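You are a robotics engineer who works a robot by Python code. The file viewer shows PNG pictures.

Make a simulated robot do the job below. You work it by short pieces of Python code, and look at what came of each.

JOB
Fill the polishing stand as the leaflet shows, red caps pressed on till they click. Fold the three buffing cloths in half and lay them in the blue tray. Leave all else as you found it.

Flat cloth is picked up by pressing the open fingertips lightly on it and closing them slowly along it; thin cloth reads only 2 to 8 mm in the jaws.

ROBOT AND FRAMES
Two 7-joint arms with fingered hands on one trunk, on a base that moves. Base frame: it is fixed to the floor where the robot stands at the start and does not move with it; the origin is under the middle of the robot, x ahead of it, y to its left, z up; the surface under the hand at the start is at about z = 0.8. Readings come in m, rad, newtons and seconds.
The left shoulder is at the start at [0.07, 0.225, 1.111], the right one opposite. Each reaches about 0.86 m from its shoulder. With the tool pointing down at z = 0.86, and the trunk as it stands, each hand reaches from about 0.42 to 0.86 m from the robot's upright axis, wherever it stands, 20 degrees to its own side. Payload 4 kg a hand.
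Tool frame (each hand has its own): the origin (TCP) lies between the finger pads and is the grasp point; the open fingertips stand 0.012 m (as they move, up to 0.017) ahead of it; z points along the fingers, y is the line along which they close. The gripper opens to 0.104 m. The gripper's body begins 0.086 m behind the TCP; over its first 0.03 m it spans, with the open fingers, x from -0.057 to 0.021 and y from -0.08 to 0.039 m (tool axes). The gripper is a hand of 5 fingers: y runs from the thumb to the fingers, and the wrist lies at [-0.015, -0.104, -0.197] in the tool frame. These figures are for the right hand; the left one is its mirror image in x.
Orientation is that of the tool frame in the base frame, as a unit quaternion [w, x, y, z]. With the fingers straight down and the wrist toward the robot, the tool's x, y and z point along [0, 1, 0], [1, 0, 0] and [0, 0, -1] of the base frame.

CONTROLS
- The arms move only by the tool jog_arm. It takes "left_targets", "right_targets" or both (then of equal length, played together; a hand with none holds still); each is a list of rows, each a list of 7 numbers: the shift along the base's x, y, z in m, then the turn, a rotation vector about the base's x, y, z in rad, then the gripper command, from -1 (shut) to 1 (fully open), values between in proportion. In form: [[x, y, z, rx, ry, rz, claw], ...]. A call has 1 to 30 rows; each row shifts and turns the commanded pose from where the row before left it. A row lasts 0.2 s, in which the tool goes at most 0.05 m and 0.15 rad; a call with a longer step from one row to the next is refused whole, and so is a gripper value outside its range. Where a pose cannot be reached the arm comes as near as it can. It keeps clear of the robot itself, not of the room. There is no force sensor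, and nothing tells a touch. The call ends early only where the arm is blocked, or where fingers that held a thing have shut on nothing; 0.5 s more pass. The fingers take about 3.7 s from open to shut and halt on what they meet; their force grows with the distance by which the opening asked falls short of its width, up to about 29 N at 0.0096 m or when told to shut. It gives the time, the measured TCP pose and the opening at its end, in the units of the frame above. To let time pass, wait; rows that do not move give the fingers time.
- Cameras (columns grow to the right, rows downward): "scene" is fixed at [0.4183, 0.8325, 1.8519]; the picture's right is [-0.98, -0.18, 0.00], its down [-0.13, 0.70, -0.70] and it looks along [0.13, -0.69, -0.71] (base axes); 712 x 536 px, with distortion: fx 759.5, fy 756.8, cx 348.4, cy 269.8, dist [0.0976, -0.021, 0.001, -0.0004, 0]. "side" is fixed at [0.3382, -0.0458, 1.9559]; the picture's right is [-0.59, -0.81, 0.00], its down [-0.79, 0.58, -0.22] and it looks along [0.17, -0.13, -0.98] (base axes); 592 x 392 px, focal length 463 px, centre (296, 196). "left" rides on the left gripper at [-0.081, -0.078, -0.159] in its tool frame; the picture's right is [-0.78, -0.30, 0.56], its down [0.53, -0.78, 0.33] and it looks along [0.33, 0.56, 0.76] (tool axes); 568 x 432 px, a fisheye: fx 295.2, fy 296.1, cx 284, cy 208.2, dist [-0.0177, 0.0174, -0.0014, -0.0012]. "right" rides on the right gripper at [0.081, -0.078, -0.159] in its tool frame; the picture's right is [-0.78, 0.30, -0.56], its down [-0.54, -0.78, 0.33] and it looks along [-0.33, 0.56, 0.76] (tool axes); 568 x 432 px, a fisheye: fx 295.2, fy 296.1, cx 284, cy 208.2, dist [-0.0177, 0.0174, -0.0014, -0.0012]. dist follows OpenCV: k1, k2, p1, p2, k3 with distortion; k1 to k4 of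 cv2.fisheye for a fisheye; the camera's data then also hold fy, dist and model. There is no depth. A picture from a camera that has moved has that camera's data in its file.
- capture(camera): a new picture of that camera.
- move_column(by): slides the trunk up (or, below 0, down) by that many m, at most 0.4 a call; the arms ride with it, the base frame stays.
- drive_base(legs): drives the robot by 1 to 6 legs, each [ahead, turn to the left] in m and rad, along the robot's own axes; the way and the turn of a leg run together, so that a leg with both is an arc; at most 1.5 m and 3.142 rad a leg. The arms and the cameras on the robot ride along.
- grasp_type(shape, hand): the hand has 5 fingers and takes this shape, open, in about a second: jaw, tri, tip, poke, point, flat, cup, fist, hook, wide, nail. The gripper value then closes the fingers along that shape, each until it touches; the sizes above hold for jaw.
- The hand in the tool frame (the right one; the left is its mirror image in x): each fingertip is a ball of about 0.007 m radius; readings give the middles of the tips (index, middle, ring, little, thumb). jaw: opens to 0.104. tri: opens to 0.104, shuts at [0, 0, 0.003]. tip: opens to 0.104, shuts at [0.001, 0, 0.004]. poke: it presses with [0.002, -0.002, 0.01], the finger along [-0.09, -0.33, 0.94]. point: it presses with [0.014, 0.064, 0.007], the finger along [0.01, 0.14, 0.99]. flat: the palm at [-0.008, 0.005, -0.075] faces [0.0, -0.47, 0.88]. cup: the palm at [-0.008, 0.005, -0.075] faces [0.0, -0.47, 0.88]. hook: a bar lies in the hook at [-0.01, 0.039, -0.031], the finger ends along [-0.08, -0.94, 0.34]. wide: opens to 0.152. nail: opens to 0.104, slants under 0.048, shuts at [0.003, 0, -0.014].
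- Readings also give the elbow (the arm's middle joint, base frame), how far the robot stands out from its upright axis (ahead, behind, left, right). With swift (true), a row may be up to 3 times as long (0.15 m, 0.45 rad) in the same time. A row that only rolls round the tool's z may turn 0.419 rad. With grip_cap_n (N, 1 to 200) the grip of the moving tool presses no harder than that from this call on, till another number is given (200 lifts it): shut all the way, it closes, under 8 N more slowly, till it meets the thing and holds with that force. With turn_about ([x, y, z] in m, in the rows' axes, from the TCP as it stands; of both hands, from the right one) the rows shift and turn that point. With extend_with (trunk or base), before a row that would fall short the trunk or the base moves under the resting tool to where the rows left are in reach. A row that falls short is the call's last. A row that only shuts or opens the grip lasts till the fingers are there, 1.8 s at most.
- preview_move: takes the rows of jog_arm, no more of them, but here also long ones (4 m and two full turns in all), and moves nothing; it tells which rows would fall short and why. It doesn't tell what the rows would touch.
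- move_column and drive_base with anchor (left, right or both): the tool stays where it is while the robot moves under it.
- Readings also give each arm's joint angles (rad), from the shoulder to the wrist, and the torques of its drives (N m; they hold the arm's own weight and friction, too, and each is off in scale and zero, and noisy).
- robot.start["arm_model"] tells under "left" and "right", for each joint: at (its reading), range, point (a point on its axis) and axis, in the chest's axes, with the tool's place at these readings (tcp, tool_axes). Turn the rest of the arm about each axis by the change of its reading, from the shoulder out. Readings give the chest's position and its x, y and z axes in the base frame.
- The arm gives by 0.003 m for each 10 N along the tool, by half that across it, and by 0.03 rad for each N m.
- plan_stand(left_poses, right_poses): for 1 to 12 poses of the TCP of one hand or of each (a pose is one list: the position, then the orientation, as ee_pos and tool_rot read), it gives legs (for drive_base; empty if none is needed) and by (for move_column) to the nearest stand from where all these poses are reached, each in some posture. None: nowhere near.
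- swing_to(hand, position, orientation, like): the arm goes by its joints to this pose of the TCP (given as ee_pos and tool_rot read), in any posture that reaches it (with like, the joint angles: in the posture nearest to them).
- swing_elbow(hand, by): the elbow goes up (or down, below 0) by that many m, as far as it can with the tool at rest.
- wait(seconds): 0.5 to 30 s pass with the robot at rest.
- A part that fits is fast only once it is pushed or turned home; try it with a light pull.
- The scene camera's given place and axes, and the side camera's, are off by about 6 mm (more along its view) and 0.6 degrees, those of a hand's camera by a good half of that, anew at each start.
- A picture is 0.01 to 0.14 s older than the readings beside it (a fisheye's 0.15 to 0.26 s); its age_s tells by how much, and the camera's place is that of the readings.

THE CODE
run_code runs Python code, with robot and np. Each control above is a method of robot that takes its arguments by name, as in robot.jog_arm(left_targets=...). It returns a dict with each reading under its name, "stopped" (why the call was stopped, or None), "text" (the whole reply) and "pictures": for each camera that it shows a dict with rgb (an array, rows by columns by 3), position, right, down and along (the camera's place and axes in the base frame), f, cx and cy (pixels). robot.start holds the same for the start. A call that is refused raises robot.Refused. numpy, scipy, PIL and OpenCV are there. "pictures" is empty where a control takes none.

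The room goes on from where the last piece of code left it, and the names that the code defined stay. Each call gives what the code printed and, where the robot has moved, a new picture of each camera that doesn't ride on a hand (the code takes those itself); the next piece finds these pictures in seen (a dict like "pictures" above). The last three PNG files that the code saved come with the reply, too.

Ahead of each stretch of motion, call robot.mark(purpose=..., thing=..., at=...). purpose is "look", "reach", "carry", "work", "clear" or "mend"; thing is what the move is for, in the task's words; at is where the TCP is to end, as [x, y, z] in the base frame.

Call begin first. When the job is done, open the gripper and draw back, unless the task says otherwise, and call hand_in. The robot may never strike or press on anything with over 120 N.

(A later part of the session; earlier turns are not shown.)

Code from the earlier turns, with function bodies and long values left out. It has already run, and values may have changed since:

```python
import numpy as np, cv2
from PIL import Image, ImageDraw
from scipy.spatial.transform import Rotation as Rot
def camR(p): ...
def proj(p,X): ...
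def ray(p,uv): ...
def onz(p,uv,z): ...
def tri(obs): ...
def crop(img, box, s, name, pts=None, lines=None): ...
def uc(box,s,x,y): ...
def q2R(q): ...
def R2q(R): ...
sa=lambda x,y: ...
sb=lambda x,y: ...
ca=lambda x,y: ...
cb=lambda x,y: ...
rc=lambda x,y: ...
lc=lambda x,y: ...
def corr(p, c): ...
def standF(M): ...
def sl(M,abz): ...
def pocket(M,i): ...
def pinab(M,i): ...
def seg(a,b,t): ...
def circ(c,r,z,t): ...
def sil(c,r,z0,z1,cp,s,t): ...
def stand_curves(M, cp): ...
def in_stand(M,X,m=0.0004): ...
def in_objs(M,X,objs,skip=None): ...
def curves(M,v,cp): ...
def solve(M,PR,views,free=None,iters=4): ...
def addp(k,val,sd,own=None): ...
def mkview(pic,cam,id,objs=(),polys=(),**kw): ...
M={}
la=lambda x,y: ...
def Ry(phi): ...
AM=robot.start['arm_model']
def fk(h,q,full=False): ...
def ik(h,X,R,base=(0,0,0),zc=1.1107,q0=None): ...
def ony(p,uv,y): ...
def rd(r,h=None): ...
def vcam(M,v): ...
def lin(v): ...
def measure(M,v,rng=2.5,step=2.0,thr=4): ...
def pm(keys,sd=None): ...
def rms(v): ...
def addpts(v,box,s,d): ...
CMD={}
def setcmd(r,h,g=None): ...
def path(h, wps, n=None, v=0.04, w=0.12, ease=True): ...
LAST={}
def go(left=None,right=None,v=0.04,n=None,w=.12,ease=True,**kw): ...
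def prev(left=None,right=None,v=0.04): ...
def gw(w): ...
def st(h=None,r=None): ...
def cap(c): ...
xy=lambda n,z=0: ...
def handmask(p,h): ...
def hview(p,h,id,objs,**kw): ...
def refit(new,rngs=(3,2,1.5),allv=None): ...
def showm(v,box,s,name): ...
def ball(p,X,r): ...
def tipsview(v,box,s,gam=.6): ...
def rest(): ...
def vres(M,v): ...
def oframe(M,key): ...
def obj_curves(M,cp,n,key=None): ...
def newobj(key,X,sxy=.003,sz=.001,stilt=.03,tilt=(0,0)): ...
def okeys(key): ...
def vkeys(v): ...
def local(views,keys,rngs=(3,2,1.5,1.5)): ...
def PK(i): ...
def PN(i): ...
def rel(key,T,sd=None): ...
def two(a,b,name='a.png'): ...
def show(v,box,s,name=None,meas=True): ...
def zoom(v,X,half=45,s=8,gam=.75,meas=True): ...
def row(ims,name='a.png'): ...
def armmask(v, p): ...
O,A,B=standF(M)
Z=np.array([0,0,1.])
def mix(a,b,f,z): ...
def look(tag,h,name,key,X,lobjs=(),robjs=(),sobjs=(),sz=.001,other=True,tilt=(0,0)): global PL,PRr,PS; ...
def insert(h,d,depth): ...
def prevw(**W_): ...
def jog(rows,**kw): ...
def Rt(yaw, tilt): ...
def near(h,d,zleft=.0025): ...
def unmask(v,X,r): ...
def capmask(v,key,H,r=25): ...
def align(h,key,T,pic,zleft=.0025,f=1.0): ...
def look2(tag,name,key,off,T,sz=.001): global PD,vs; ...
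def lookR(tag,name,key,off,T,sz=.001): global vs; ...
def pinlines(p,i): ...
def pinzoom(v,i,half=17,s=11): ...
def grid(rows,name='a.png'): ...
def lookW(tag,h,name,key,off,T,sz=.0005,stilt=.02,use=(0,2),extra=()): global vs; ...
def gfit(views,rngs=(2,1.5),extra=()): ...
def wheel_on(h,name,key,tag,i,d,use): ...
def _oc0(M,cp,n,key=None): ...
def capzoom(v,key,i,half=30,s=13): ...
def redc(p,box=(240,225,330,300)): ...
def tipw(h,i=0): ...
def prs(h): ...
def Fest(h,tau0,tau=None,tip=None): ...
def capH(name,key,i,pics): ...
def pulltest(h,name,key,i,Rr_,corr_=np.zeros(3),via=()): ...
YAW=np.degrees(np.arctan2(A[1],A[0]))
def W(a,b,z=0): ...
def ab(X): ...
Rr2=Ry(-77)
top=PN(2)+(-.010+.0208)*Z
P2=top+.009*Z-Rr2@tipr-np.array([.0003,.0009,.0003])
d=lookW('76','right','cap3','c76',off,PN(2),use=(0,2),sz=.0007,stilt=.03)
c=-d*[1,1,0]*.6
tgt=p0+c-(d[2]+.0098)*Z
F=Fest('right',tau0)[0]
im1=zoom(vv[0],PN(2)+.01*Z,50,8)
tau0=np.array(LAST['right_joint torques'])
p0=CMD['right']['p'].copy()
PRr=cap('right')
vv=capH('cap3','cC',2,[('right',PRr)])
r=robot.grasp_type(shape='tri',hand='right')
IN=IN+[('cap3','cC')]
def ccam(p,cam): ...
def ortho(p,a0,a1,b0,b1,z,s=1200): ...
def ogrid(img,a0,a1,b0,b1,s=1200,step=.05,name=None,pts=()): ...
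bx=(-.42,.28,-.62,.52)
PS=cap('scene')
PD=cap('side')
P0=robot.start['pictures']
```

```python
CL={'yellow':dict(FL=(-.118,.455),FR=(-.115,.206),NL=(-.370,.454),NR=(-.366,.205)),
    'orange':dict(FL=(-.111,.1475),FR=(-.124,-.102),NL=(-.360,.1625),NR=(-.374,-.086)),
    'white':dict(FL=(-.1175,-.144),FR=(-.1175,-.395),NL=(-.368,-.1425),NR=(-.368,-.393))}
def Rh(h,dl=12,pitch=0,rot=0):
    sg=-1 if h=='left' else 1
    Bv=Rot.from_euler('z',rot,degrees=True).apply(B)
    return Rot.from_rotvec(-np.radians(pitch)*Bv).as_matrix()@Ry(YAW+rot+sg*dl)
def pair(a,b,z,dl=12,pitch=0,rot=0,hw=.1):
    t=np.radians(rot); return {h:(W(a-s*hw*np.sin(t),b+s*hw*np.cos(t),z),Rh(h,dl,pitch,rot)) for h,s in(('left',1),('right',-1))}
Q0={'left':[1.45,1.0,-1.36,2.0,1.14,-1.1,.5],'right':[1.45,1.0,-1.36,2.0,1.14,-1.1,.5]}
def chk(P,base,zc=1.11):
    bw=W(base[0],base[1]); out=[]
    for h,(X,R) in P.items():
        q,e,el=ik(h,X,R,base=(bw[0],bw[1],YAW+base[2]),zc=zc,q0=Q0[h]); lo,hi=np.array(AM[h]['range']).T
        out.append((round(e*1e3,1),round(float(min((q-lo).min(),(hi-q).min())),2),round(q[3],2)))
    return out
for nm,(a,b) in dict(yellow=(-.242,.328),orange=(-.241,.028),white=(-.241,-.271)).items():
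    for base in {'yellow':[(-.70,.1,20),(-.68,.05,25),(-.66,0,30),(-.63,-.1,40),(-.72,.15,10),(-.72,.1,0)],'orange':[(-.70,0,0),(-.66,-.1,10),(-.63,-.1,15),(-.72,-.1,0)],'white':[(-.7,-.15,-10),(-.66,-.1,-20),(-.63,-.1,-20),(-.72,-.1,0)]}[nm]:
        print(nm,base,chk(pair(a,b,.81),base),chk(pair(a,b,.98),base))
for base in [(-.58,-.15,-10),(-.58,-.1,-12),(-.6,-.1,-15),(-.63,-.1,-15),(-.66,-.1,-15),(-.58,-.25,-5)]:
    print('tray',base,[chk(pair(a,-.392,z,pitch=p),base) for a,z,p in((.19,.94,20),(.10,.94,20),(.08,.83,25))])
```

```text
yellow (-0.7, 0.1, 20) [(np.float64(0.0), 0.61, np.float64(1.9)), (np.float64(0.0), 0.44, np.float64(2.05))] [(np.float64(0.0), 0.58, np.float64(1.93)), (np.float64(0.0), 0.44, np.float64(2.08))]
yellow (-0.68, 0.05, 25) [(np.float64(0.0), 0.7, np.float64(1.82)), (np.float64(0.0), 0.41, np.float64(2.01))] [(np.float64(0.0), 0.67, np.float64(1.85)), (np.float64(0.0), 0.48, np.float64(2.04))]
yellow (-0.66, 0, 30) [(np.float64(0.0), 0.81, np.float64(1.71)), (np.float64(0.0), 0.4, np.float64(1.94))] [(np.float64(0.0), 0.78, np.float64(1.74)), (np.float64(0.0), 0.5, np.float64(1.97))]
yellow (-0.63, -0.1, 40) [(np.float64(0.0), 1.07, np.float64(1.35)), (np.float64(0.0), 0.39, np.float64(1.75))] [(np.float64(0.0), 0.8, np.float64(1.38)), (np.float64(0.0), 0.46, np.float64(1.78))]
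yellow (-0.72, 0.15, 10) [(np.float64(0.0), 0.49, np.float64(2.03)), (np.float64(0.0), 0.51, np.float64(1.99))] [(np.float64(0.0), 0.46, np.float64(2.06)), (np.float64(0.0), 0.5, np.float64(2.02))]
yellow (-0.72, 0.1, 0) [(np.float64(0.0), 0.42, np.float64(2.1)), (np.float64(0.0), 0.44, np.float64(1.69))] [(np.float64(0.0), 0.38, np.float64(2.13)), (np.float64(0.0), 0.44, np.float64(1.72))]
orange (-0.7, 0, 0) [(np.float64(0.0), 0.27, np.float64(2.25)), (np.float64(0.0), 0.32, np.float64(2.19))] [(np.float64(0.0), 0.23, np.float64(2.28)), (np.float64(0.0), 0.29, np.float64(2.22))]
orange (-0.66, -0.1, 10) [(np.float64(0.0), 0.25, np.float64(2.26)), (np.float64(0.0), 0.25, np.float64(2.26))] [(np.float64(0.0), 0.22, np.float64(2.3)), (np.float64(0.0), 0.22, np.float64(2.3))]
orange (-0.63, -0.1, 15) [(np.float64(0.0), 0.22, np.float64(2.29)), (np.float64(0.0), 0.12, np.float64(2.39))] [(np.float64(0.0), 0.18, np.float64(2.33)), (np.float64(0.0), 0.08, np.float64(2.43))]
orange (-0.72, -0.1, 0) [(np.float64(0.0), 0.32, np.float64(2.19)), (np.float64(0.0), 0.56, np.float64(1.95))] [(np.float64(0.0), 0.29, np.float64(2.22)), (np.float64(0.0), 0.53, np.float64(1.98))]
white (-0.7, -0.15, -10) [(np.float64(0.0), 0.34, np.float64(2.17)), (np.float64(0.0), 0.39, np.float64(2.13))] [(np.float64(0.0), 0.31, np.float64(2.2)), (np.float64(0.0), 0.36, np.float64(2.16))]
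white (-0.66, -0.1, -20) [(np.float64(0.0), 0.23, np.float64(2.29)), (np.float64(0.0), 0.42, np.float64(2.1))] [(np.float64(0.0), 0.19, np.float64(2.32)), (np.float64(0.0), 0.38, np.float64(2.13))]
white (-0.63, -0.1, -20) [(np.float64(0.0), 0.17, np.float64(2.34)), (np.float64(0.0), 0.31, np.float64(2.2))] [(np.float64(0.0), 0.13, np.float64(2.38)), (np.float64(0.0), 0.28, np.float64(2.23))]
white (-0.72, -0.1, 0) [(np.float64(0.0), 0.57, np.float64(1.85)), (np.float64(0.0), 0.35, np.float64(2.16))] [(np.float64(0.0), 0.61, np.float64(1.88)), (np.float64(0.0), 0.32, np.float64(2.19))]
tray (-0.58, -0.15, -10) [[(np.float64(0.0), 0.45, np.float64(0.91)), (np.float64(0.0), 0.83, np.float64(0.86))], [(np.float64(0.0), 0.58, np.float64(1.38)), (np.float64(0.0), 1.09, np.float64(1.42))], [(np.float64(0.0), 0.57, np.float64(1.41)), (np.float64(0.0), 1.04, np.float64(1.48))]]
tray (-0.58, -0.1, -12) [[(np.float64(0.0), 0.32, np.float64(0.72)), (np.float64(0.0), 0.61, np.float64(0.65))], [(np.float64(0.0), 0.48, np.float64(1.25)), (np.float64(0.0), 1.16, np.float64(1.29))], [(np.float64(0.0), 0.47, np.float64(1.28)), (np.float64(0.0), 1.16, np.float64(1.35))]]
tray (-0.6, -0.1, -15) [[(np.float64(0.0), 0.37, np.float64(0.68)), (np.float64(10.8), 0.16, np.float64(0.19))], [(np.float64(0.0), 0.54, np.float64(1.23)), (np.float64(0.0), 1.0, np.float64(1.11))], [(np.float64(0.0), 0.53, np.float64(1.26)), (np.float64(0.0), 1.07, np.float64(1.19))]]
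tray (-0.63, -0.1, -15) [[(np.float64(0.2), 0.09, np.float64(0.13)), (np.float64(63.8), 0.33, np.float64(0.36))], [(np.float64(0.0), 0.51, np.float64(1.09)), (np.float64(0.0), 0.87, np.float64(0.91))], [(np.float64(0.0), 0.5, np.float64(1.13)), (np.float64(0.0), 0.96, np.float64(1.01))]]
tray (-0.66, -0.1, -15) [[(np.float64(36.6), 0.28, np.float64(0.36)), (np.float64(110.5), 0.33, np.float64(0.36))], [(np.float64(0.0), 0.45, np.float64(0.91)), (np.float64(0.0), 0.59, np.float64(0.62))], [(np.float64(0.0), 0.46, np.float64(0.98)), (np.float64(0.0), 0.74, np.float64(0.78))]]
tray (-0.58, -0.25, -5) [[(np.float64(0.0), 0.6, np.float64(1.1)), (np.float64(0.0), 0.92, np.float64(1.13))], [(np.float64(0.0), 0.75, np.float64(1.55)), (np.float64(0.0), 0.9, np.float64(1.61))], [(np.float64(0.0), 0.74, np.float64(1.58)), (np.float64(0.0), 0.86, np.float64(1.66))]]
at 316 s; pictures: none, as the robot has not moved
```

```python
def basepose():
    x,y,t=LAST['robot x, y, heading']; return (*ab([x,y]),np.degrees(t)-YAW)
def arc(p,s,deg):
    t0=np.radians(p[2]); t=np.radians(deg); ch=s*np.sinc(t/2/np.pi); return (p[0]+ch*np.cos(t0+t/2),p[1]+ch*np.sin(t0+t/2),p[2]+deg)
def rebase(X,R,frm,to):
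    Rz=Rot.from_euler('z',to[2]-frm[2],degrees=True).as_matrix(); return W(to[0],to[1])+Rz@(X-W(frm[0],frm[1])),Rz@R
def prevat(base,Ps,pre={}):
    now=basepose(); w={h:list(pre.get(h,[]))+[(*rebase(*P[h],base,now),None) for P in Ps] for h in('left','right')}
    prevw(**w)
B0=basepose(); P1=arc(B0,-.146,27); print(B0,P1)
pre={'left':[(CMD['left']['p'],None,None)],'right':[(CMD['right']['p']+.08*Z,None,None)]}
for dl in (12,5):
    print(dl); prevat(P1,[pair(-.241,.328,.9,dl),pair(-.241,.328,.81,dl),pair(-.241,.328,1.02,dl)],pre)
Q1=arc(arc(P1,0,-72),.125,27); print(Q1)
prevat(Q1,[pair(-.1,-.2,1.02,12,0,-18),pair(.13,-.392,.94,12,22),pair(-.01,-.392,.825,12,22)],pre)
```

```text
(np.float64(-0.5464992948054018), np.float64(0.09134914172608113), np.float64(-0.33130087112925466)) (np.float64(-0.6873482750659294), np.float64(0.058394480541100004), np.float64(26.668699128870745))
12
every row is in reach
left fingertips at the last pose, as now bent (base frame): [[0.667, -0.102, 1.015], [0.682, -0.093, 1.015], [0.674, -0.051, 1.075], [0.683, -0.044, 1.081], [0.639, -0.043, 1.016]]
right fingertips at the last pose, as now bent (base frame): [[0.53, -0.209, 1.015], [0.523, -0.225, 1.016], [0.498, -0.229, 1.084], [0.491, -0.238, 1.089], [0.505, -0.203, 1.016]]
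5
every row is in reach
left fingertips at the last pose, as now bent (base frame): [[0.67, -0.101, 1.015], [0.684, -0.089, 1.015], [0.672, -0.049, 1.075], [0.68, -0.041, 1.081], [0.636, -0.045, 1.016]]
right fingertips at the last pose, as now bent (base frame): [[0.53, -0.211, 1.015], [0.521, -0.226, 1.016], [0.496, -0.226, 1.084], [0.488, -0.235, 1.089], [0.506, -0.202, 1.016]]
(np.float64(-0.5821276128561397), np.float64(-0.006924701539228757), np.float64(-18.331300871129258))
every row is in reach
left fingertips at the last pose, as now bent (base frame): [[0.68, -0.317, 0.832], [0.683, -0.299, 0.833], [0.629, -0.275, 0.876], [0.628, -0.264, 0.882], [0.622, -0.294, 0.81]]
right fingertips at the last pose, as now bent (base frame): [[0.661, -0.489, 0.824], [0.667, -0.505, 0.827], [0.627, -0.526, 0.885], [0.627, -0.538, 0.89], [0.641, -0.503, 0.817]]
at 316 s; pictures: scene, side
```

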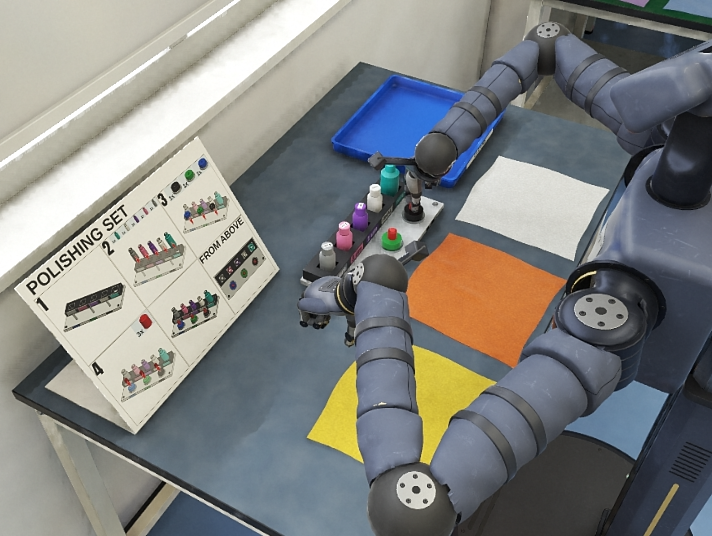

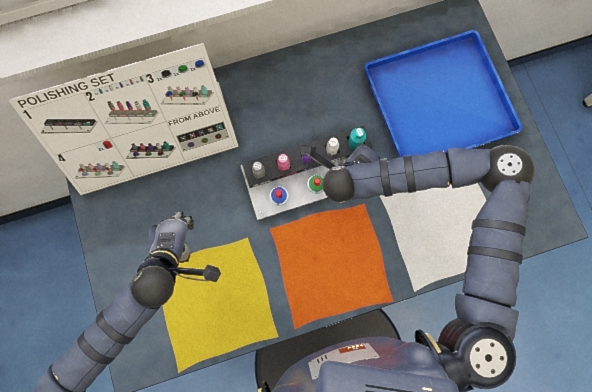

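```python
pr=CMD['right']['p'].copy(); upR=W(-.075,-.09,.945)
robot.mark(purpose='clear',thing='red cap',at=upR.tolist())
jog({'right':[[0,0,0,0,0,0,gw(.03)]]},grip_cap_n=200)
go(right=[(pr+.025*Z,None,None),(upR,Ry(-50),gw(.05))],v=.03)
robot.mark(purpose='reach',thing='yellow buffing cloth',at=W(-.241,.328,.81).tolist())
for h in('left','right'):
    r=robot.grasp_type(shape='jaw',hand=h); LAST.update(r); CMD[h]['g']=1.0
def drive(legs):
    r=robot.drive_base(legs=[[float(s),float(np.radians(t))] for s,t in legs]); LAST.update(r)
    for h in('left','right'): setcmd(r,h)
    print('base',np.round(basepose(),3),'stopped',r['stopped']); return r
drive([(-.146,27)]); st()
for h in('left','right'): print(ab(CMD[h]['p']),LAST[h+'_fingertips'])
```

```text
base [-0.687  0.063 26.426] stopped None
left [0.3417 0.3032 0.9296] err mm [0. 0. 0.] yaw -6.2 roterr [0. 0. 0.] w 0.0964 q [ 1.45  1.31 -1.36  2.36  1.14 -1.21  0.86] el [0.033, 0.559, 1.099]
right [ 0.4303 -0.107   0.9456] err mm [0. 0. 0.] yaw -23.2 roterr [0. 0. 0.] w 0.0945 q [ 1.88  0.76 -1.78  2.22  1.16 -1.7   1.98] el [0.31, -0.387, 1.181]
t 323.3 stopped None chest z 1.1077
[-0.3977  0.474 ] [[-0.0063, 0.0586, 0.0029], [0.0115, 0.0596, 0.0044], [0.0271, 0.06, 0.0005], [0.0429, 0.057, -0.0192], [-0.0004, -0.0587, 0.0012]]
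[-0.1852  0.1121] [[0.0058, 0.0579, 0.0032], [-0.0111, 0.0585, 0.0048], [-0.0262, 0.0589, 0.0001], [-0.0425, 0.0573, -0.0194], [0.0003, -0.0596, 0.0011]]
at 323 s; pictures: scene, side
```

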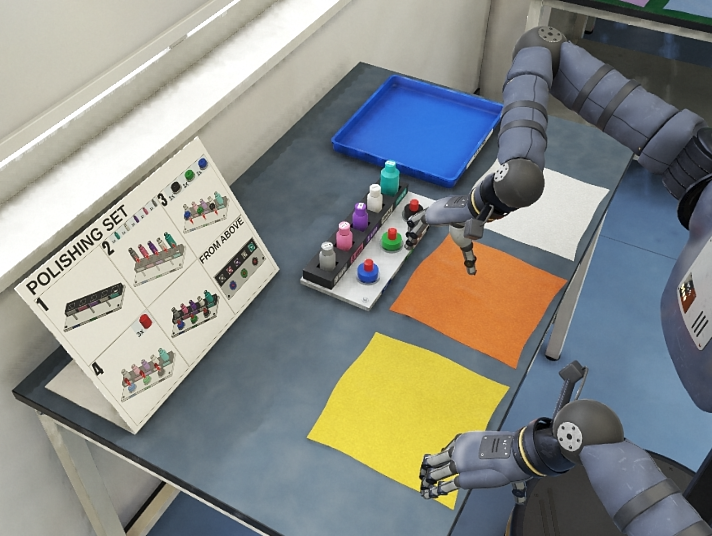

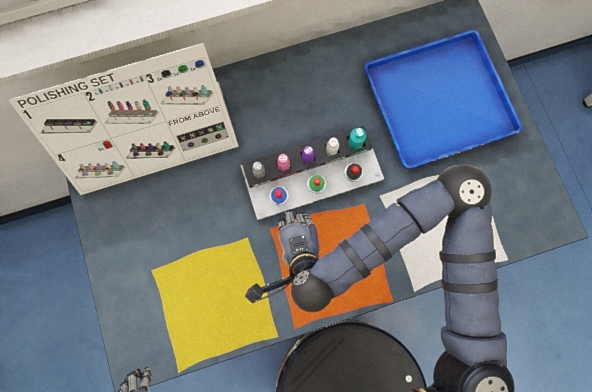

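```python
def cmask(img,nm):
    hsv=cv2.cvtColor(cv2.GaussianBlur(img,(0,0),1),cv2.COLOR_RGB2HSV).astype(float); H_,S_,V_=hsv[...,0]*2,hsv[...,1]/255,hsv[...,2]/255
    f=cv2.GaussianBlur(img,(0,0),1).astype(float); R_,G_,B_=f[...,0],f[...,1],f[...,2]
    m={'yellow':(R_-B_>65)&(G_>.72*R_),'orange':(R_-B_>65)&(G_<.72*R_)&(G_>.33*R_),'white':(R_>150)&(abs(R_-B_)<35)}[nm]
    return m
def midline(nm,bs,cams=('side','scene'),a0=-.40,a1=-.095):
    out=[]
    for cam in cams:
        p=ccam(cap(cam),cam); img=ortho(p,a0,a1,-.62,.52,.802,2000); m=cmask(img,nm); res=[]
        for b in bs:
            x=int((.52-b)*2000); col=m[:,x-10:x+10].mean(1)>.5; ys=np.where(col)[0]
            res.append((a1-ys[0]/2000,a1-(ys[-1]+1)/2000))
        res=np.array(res); print(cam,'far/near',res.round(4).tolist(),'mid',res.mean(1).round(4),'len',(res[:,0]-res[:,1]).round(4)); out.append(res.mean(1))
    return out
midline('yellow',[.44,.428,.38,.33,.28,.228,.215])
```

```text
side far/near [[-0.118, -0.3685], [-0.1175, -0.366], [-0.1135, -0.362], [-0.1085, -0.363], [-0.113, -0.361], [-0.1155, -0.3645], [-0.1145, -0.366]] mid [-0.2432 -0.2418 -0.2378 -0.2358 -0.237  -0.24   -0.2402] len [0.2505 0.2485 0.2485 0.2545 0.248  0.249  0.2515]
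scene far/near [[-0.1185, -0.3685], [-0.1175, -0.3665], [-0.114, -0.3125], [-0.109, -0.328], [-0.1135, -0.361], [-0.116, -0.3645], [-0.1155, -0.366]] mid [-0.2435 -0.242  -0.2132 -0.2185 -0.2372 -0.2402 -0.2408] len [0.25   0.249  0.1985 0.219  0.2475 0.2485 0.2505]
at 326 s; pictures: none, as the robot has not moved
```

```python
DL=10; OPEN=.045
GP={'left':W(-.2412,.428,.809),'right':W(-.2398,.228,.809)}
robot.mark(purpose='reach',thing='yellow buffing cloth',at=GP['right'].tolist())
wl={h:[(mix(CMD[h]['p'],GP[h],.85,.875),Rh(h,DL),gw(OPEN)),(GP[h]+.02*Z,Rh(h,DL),gw(OPEN))] for h in GP}
go(**wl,v=.03,grip_cap_n=200); rest(); st()
for h in GP: print(LAST[h+'_fingertips'],[tipw(h,i)[2].round(4) for i in range(5)])
PL=cap('left'); PRr=cap('right'); row([Image.fromarray(p['rgb']).resize((852,648),Image.LANCZOS) for p in(PL,PRr)])
```

```text
left [0.4765 0.2104 0.8288] err mm [ 0.6 -0.1 -0.2] yaw -28.2 roterr [ 0.002 -0.003  0.001] w 0.0435 q [ 1.3   0.82 -1.48  1.82  1.09 -0.92  0.46] el [0.172, 0.492, 1.047]
right [0.4152 0.0199 0.8289] err mm [ 0.5 -0.2 -0.1] yaw -8.2 roterr [-0.     0.     0.001] w 0.0443 q [ 1.63  0.38 -1.91  2.06  0.88 -1.55  2.07] el [0.365, -0.271, 1.121]
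t 328.8 stopped None chest z 1.1084
[[-0.0054, 0.0298, 0.0038], [0.011, 0.0287, 0.0036], [0.0276, 0.0311, -0.0003], [0.0432, 0.0318, -0.0123], [-0.0002, -0.0312, 0.0028]] [np.float64(0.825), np.float64(0.8253), np.float64(0.8293), np.float64(0.8413), np.float64(0.8259)]
[[0.006, 0.0286, 0.0031], [-0.0107, 0.0299, 0.0035], [-0.0268, 0.031, 0.0002], [-0.0433, 0.033, -0.0132], [0.0001, -0.0296, 0.0029]] [np.float64(0.8258), np.float64(0.8254), np.float64(0.8287), np.float64(0.8421), np.float64(0.826)]
at 329 s; pictures: scene, side, a.png
```

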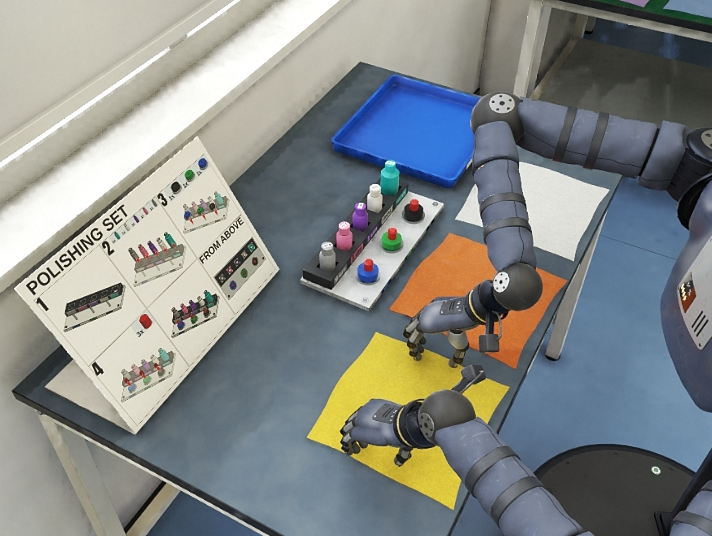

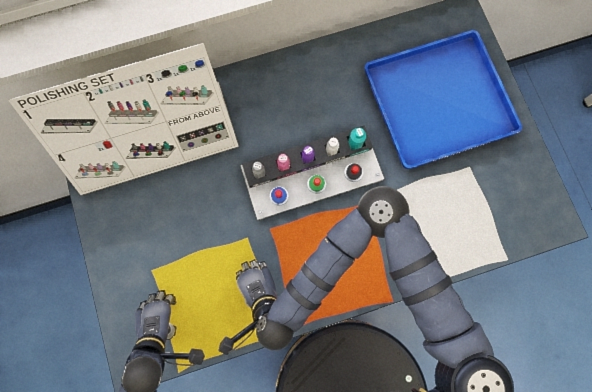

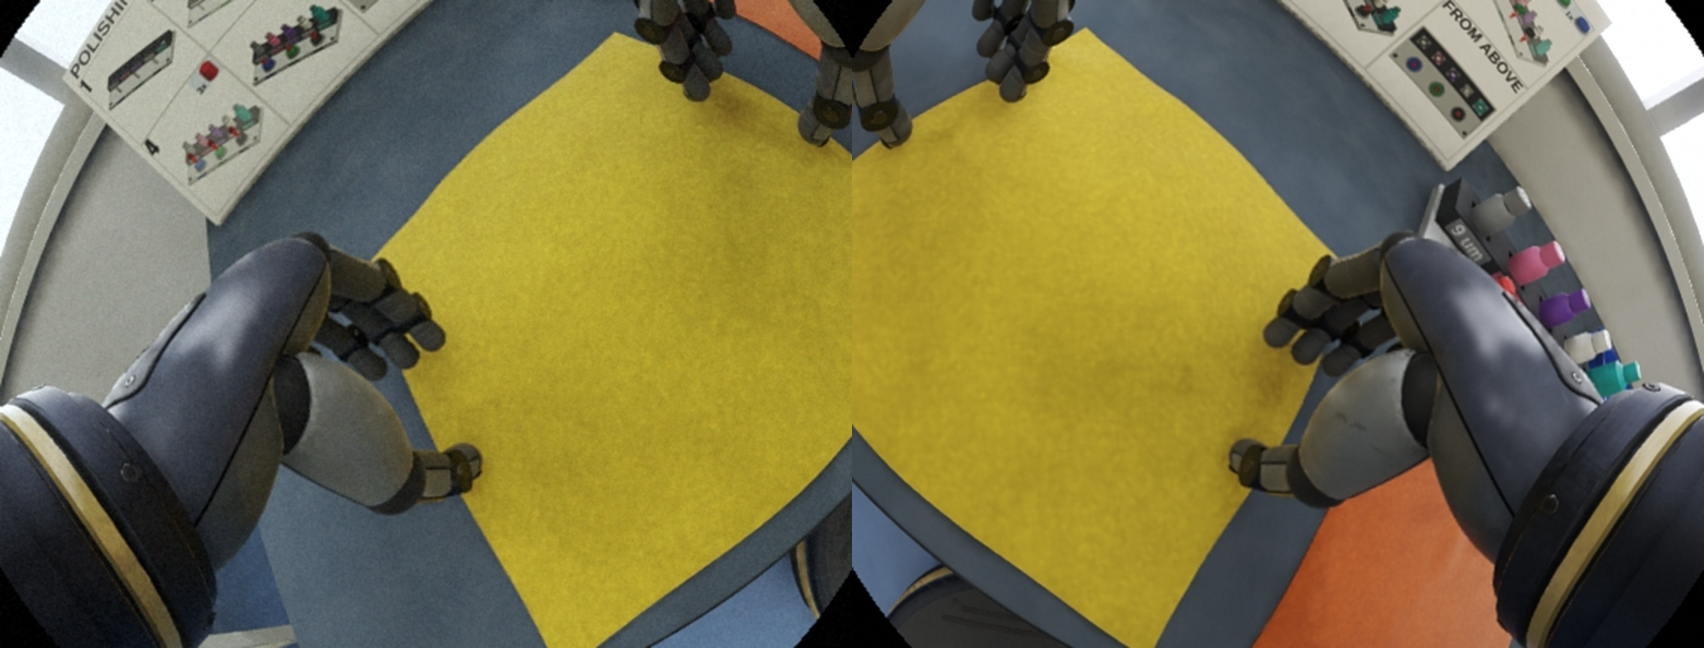

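```python
def hmid(nm,h,bs,a0=-.40,a1=-.095,z=.802):
    p=ccam(cap(h),h); img=ortho(p,a0,a1,-.62,.52,z,2000); m=cmask(img,nm); res=[]
    for b in bs:
        x=int((.52-b)*2000); col=m[:,x-10:x+10].mean(1)>.5; ys=np.where(col)[0]
        res.append((a1-ys[0]/2000,a1-(ys[-1]+1)/2000) if len(ys) else (0,0))
    res=np.array(res); print(h,'far/near',res.round(4).tolist(),'mid',res.mean(1).round(4))
for h in GP: hmid('yellow',h,[.428,.38,.33,.28,.228])
bx=(-.40,-.08,.17,.49)
row([ogrid(ortho(ccam(cap(h),h),*bx,.802,2000),*bx,s=2000,pts=list(CL['yellow'].values())+[ab(tipw(hh,i)) for hh in GP for i in (0,1,2,4)]) for h in GP])
```

```text
left far/near [[-0.1185, -0.3665], [-0.1145, -0.362], [-0.11, -0.363], [-0.1145, -0.337], [-0.117, -0.299]] mid [-0.2425 -0.2382 -0.2365 -0.2258 -0.208 ]
right far/near [[-0.119, -0.305], [-0.115, -0.34], [-0.1105, -0.3635], [-0.115, -0.3615], [-0.203, -0.365]] mid [-0.212  -0.2275 -0.237  -0.2382 -0.284 ]
at 329 s; pictures: a.png
```

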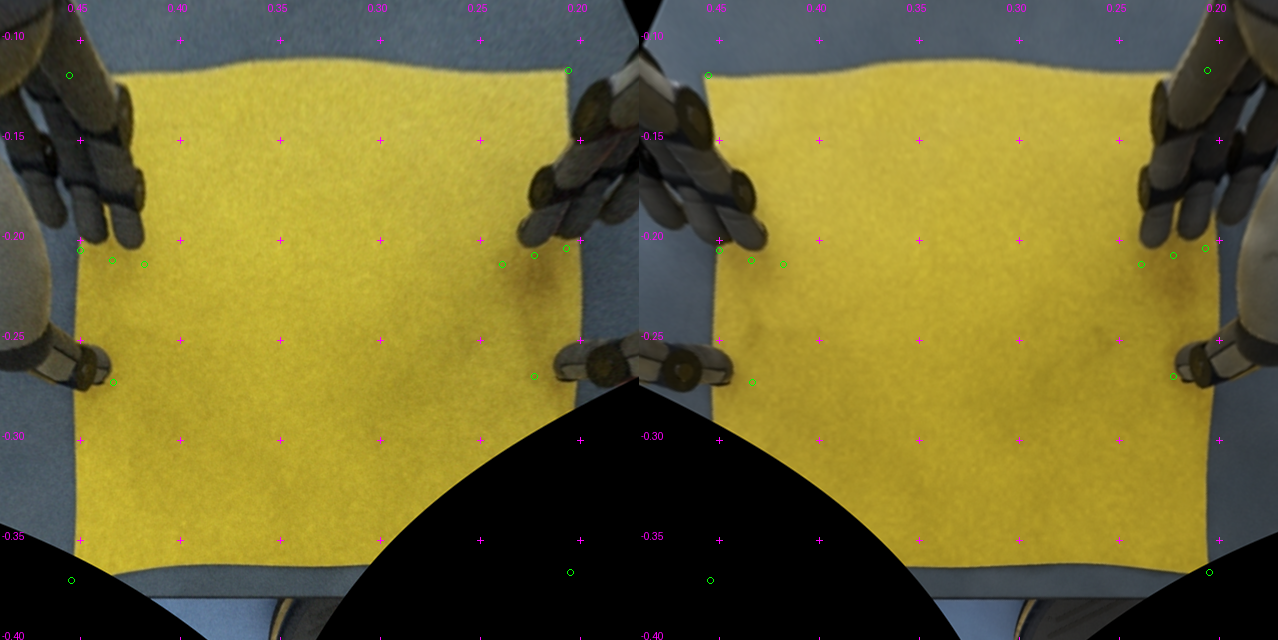

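```python
tau={h:np.array(LAST[h+'_joint torques']) for h in GP}
for h in GP: GP[h][2]=.8085
robot.mark(purpose='reach',thing='yellow buffing cloth',at=GP['right'].tolist())
go(**{h:[(GP[h]-.0008*A,None,None)] for h in GP},v=.006); st()
for h in GP: print(Fest(h,tau[h])[0],[tipw(h,i)[2].round(4) for i in range(5)])
gs=np.linspace(gw(OPEN),-1,13)[1:]
jog({h:[[0,0,0,0,0,0,g] for g in gs]+[[0,0,0,0,0,0,-1]] for h in GP}); st()
for h in GP: print(Fest(h,tau[h])[0],LAST[h+'_fingertips'])
PL=cap('left'); PRr=cap('right'); row([Image.fromarray(p['rgb']).resize((852,648),Image.LANCZOS) for p in(PL,PRr)])
```

```text
left [0.4757 0.2103 0.8126] err mm [ 0.6 -0.5  4.1] yaw -28.0 roterr [ 0.002 -0.008  0.004] w 0.0443 q [ 1.27  0.82 -1.48  1.8   1.06 -0.89  0.47] el [0.171, 0.491, 1.039]
right [0.4144 0.02   0.8121] err mm [ 0.5 -0.4  3.6] yaw -8.2 roterr [ 0.003 -0.     0.001] w 0.0448 q [ 1.6   0.37 -1.93  2.04  0.84 -1.54  2.08] el [0.365, -0.269, 1.109]
t 330.1 stopped None chest z 1.1087
[0.825  0.5318 3.1675] [np.float64(0.8089), np.float64(0.8092), np.float64(0.8132), np.float64(0.8253), np.float64(0.8096)]
[ 0.7021 -0.8728  7.078 ] [np.float64(0.809), np.float64(0.8086), np.float64(0.8118), np.float64(0.8252), np.float64(0.8092)]
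STOPPED stopped in row 13 (left hand): the held thing left the tool; the commanded pose is now the measured one
Traceback (most recent call last):
  File "code114", line 7, in <module>
    jog({h:[[0,0,0,0,0,0,g] for g in gs]+[[0,0,0,0,0,0,-1]] for h in GP}); st()
    ~~~^^^^^^^^^^^^^^^^^^^^^^^^^^^^^^^^^^^^^^^^^^^^^^^^^^^^^^^^^^^^^^^^^^
  File "code25", line 8, in jog
    raise RuntimeError('stopped: '+str(r['stopped']))
RuntimeError: stopped: stopped in row 13 (left hand): the held thing left the tool; the commanded pose is now the measured one
at 336 s; pictures: scene, side
```

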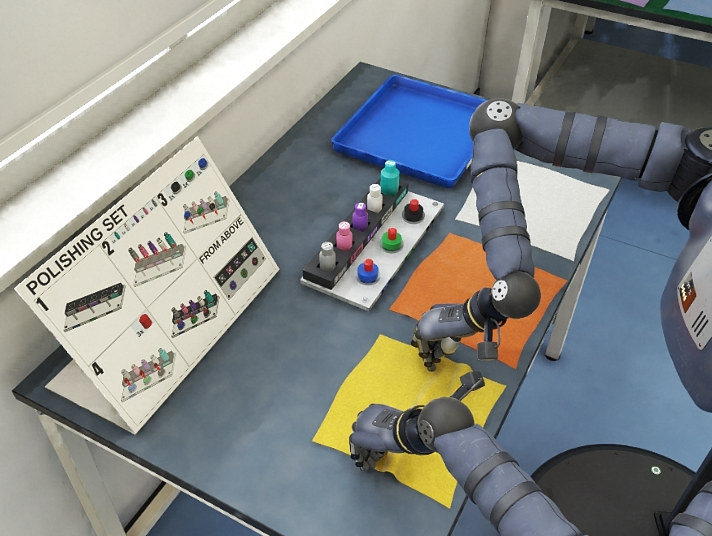

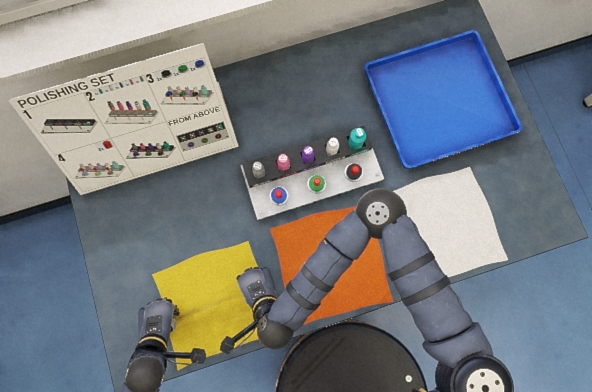

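```python
st()
for h in GP: print(Fest(h,tau[h])[0],LAST[h+'_fingertips'],CMD[h]['g'])
PL=cap('left'); PRr=cap('right'); row([Image.fromarray(p['rgb']).resize((852,648),Image.LANCZOS) for p in(PL,PRr)])
ims=[]
for p,h in((PL,'left'),(PRr,'right')):
    u=proj(ccam(p,h),p['tcp'])[0]; ims.append(crop(((p['rgb']/255.)**.75*255).astype(np.uint8),(int(u[0]-70),int(u[1]-70),int(u[0]+70),int(u[1]+70)),6,None))
row(ims,'b.png')
bx=(-.40,-.08,.17,.49)
row([ogrid(ortho(ccam(cap(h),h),*bx,.802,2000),*bx,s=2000,pts=list(CL['yellow'].values())+[ab(tipw(hh,i)) for hh in GP for i in (0,1,2,4)]) for h in ('left','right','scene')],'c.png')
```

```text
left [0.4772 0.2087 0.8138] err mm [0. 0. 0.] yaw -28.3 roterr [0. 0. 0.] w 0.0 q [ 1.27  0.82 -1.48  1.8   1.06 -0.89  0.46] el [0.172, 0.491, 1.039]
right [0.4161 0.0207 0.8122] err mm [0. 0. 0.] yaw -8.2 roterr [0. 0. 0.] w 0.0 q [ 1.6   0.37 -1.93  2.04  0.83 -1.54  2.08] el [0.365, -0.268, 1.109]
t 336.2 stopped stopped in row 13 (left hand): the held thing left the tool; the commanded pose is now the measured one chest z 1.1082
[ 0.6413 -0.977   0.1328] [[-0.0062, 0.0018, 0.0036], [0.011, 0.0053, 0.0051], [0.0274, 0.0001, 0.0008], [0.043, 0.0023, -0.0123], [0.0022, 0.0039, 0.0018]] -1.0
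[-0.4185 -1.1756  1.9389] [[0.0073, 0.0023, 0.0035], [-0.0118, 0.008, 0.0028], [-0.0277, 0.0011, -0.0005], [-0.042, 0.0025, -0.0122], [-0.0017, 0.0087, -0.002]] -1.0
at 340 s; pictures: a.png, b.png, c.png
```

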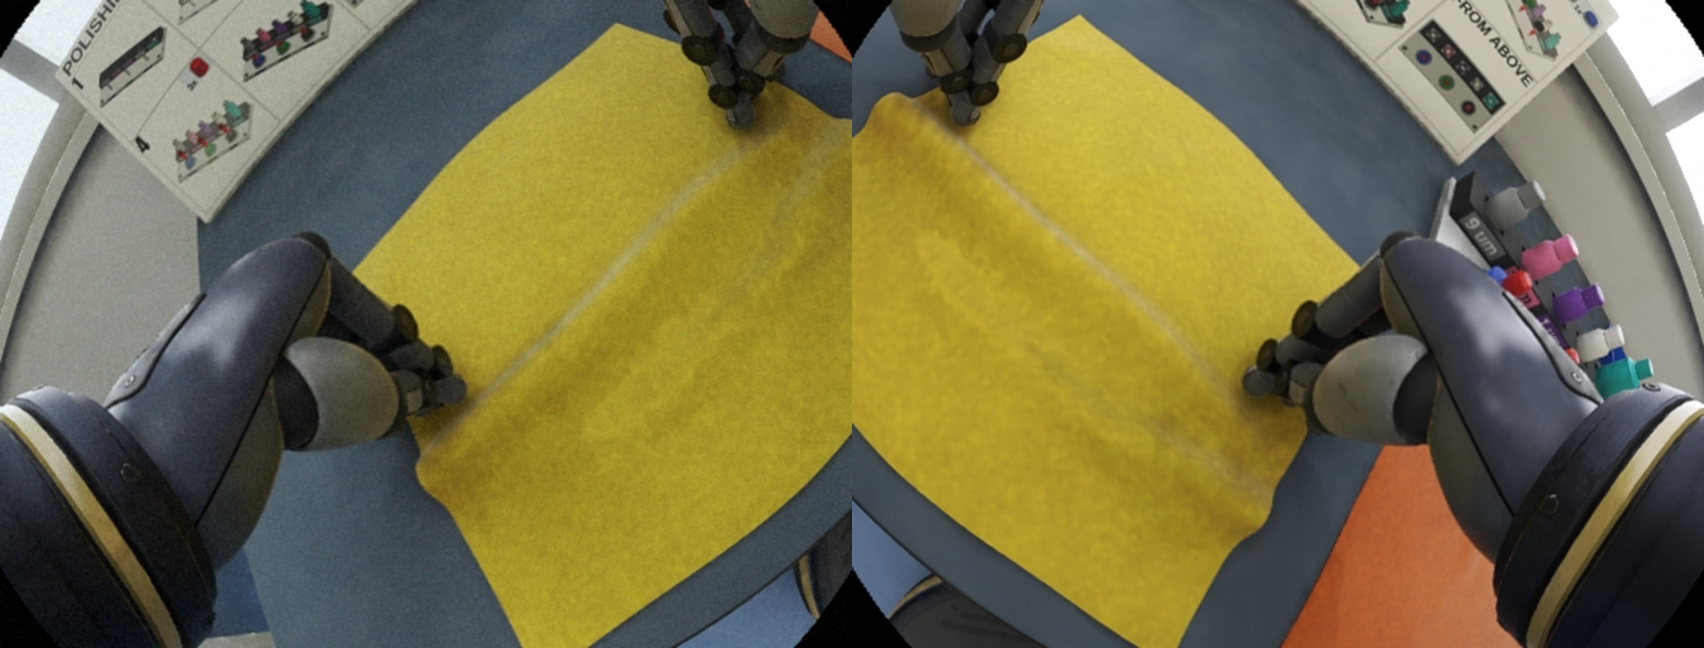

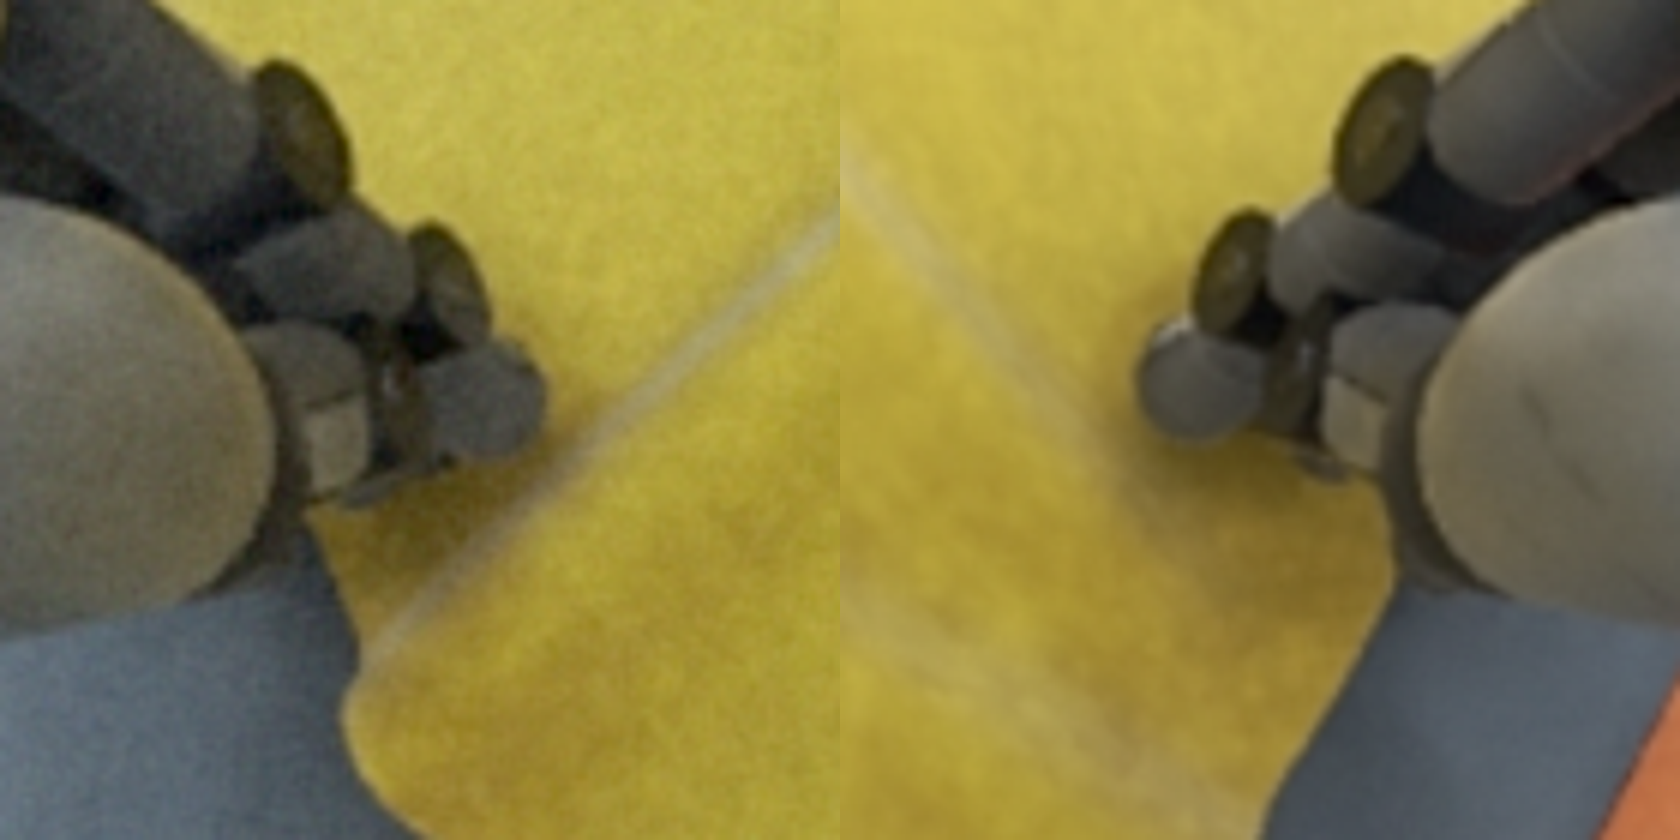

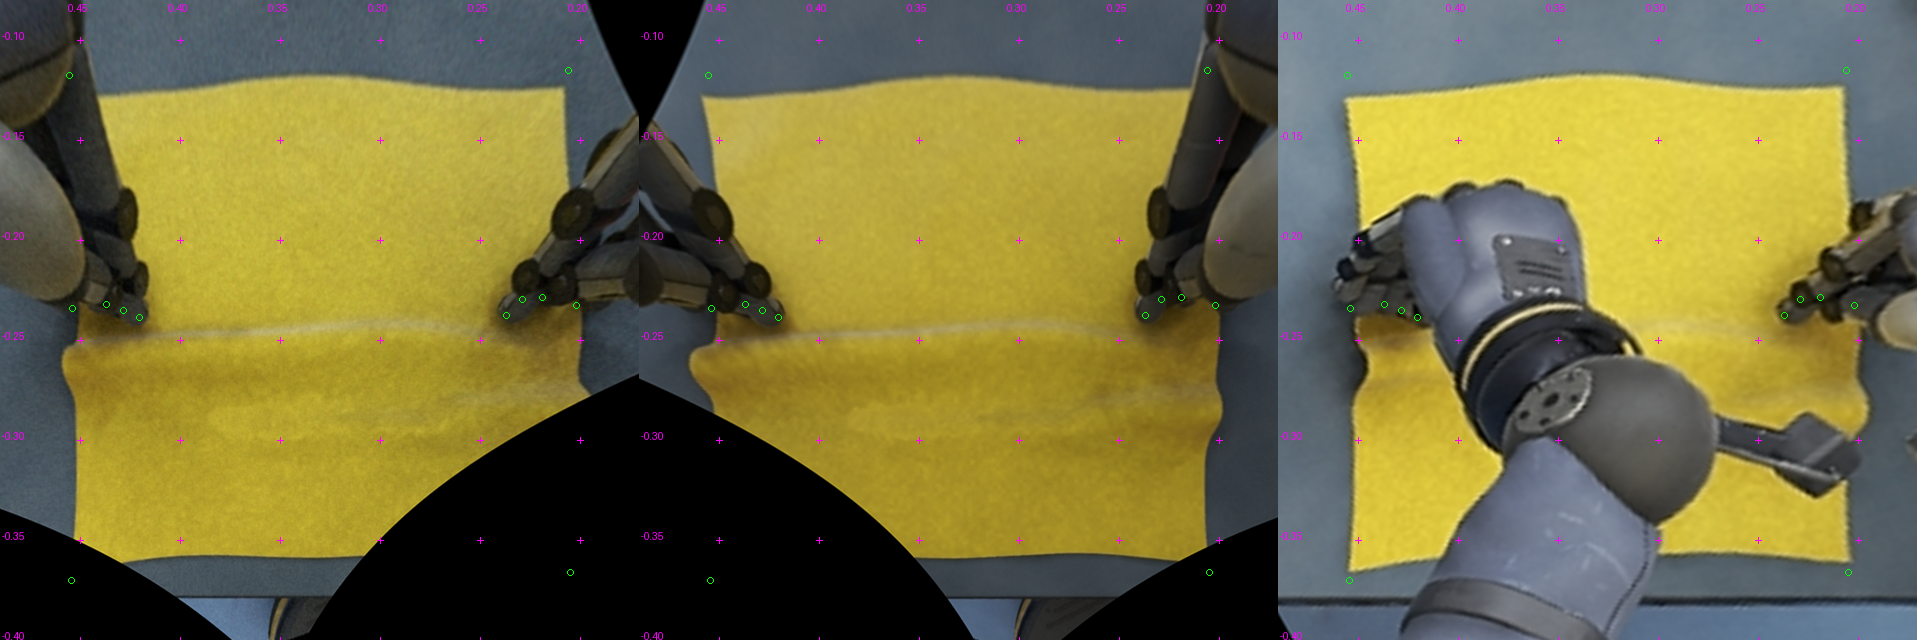

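```python
OPEN=.08
GP={'left':W(-.2455,.428,.8105),'right':W(-.243,.228,.8103)}
RG={h:Rh(h,DL,1.0) for h in GP}
robot.mark(purpose='mend',thing='yellow buffing cloth',at=GP['right'].tolist())
go(**{h:[(CMD[h]['p']+.012*Z,None,gw(.004)),(GP[h]+.018*Z,RG[h],gw(OPEN))] for h in GP},v=.005)
jog({h:[[0,0,0,0,0,0,gw(OPEN)]] for h in GP}); st()
for h in GP: print(LAST[h+'_fingertips'],[tipw(h,i)[2].round(4) for i in range(5)])
def views3(nm,bx,name='c.png',cams=('left','right','side'),z=.802,s=2000):
    row([ogrid(ortho(ccam(cap(c),c),*bx,z,s),*bx,s=s,pts=(list(CL[nm].values()) if nm else [])+[ab(tipw(hh,i)) for hh in ('left','right') for i in (0,1,4)]) for c in cams],name)
def pinchviews(name='b.png',half=100,s=4.2):
    ims=[]
    for h in('left','right'):
        p=cap(h); u=proj(ccam(p,h),p['tcp'])[0]; ims.append(crop(((p['rgb']/255.)**.8*255).astype(np.uint8),(int(u[0]-half),int(u[1]-half),int(u[0]+half),int(u[1]+half)),s,None))
    row(ims,name)
views3('yellow',(-.40,-.08,.17,.49))
for h in GP: hmid('yellow',h,[.428,.38,.33,.28,.228])
```

```text
left [0.4715 0.2121 0.8275] err mm [-0.3  0.2 -1. ] yaw -28.3 roterr [-0.     0.006 -0.001] w 0.0797 q [ 1.29  0.84 -1.47  1.84  1.09 -0.91  0.46] el [0.167, 0.496, 1.045]
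right [0.4117 0.0215 0.8278] err mm [ 0.1  0.4 -0.5] yaw -8.1 roterr [-0.006 -0.001  0.002] w 0.0772 q [ 1.62  0.36 -1.91  2.06  0.86 -1.58  2.08] el [0.365, -0.266, 1.117]
t 342.5 stopped None chest z 1.1084
[[-0.0064, 0.0467, 0.0034], [0.0113, 0.047, 0.0034], [0.027, 0.0469, 0.0], [0.0426, 0.0481, -0.0138], [-0.0003, -0.0486, 0.0034]] [np.float64(0.8246), np.float64(0.8246), np.float64(0.828), np.float64(0.8419), np.float64(0.8235)]
[[0.006, 0.0468, 0.0048], [-0.0102, 0.0469, 0.0036], [-0.0276, 0.0482, 0.0004], [-0.0432, 0.0484, -0.0155], [0.0005, -0.0486, 0.0018]] [np.float64(0.8238), np.float64(0.8252), np.float64(0.8286), np.float64(0.8446), np.float64(0.8251)]
left far/near [[-0.186, -0.361], [-0.1235, -0.3575], [-0.1185, -0.3585], [-0.1235, -0.3415], [-0.126, -0.3045]] mid [-0.2735 -0.2405 -0.2385 -0.2325 -0.2152]
right far/near [[-0.129, -0.3075], [-0.124, -0.342], [-0.1195, -0.359], [-0.124, -0.3565], [-0.1815, -0.3595]] mid [-0.2182 -0.233  -0.2392 -0.2402 -0.2705]
at 343 s; pictures: scene, side, c.png
```

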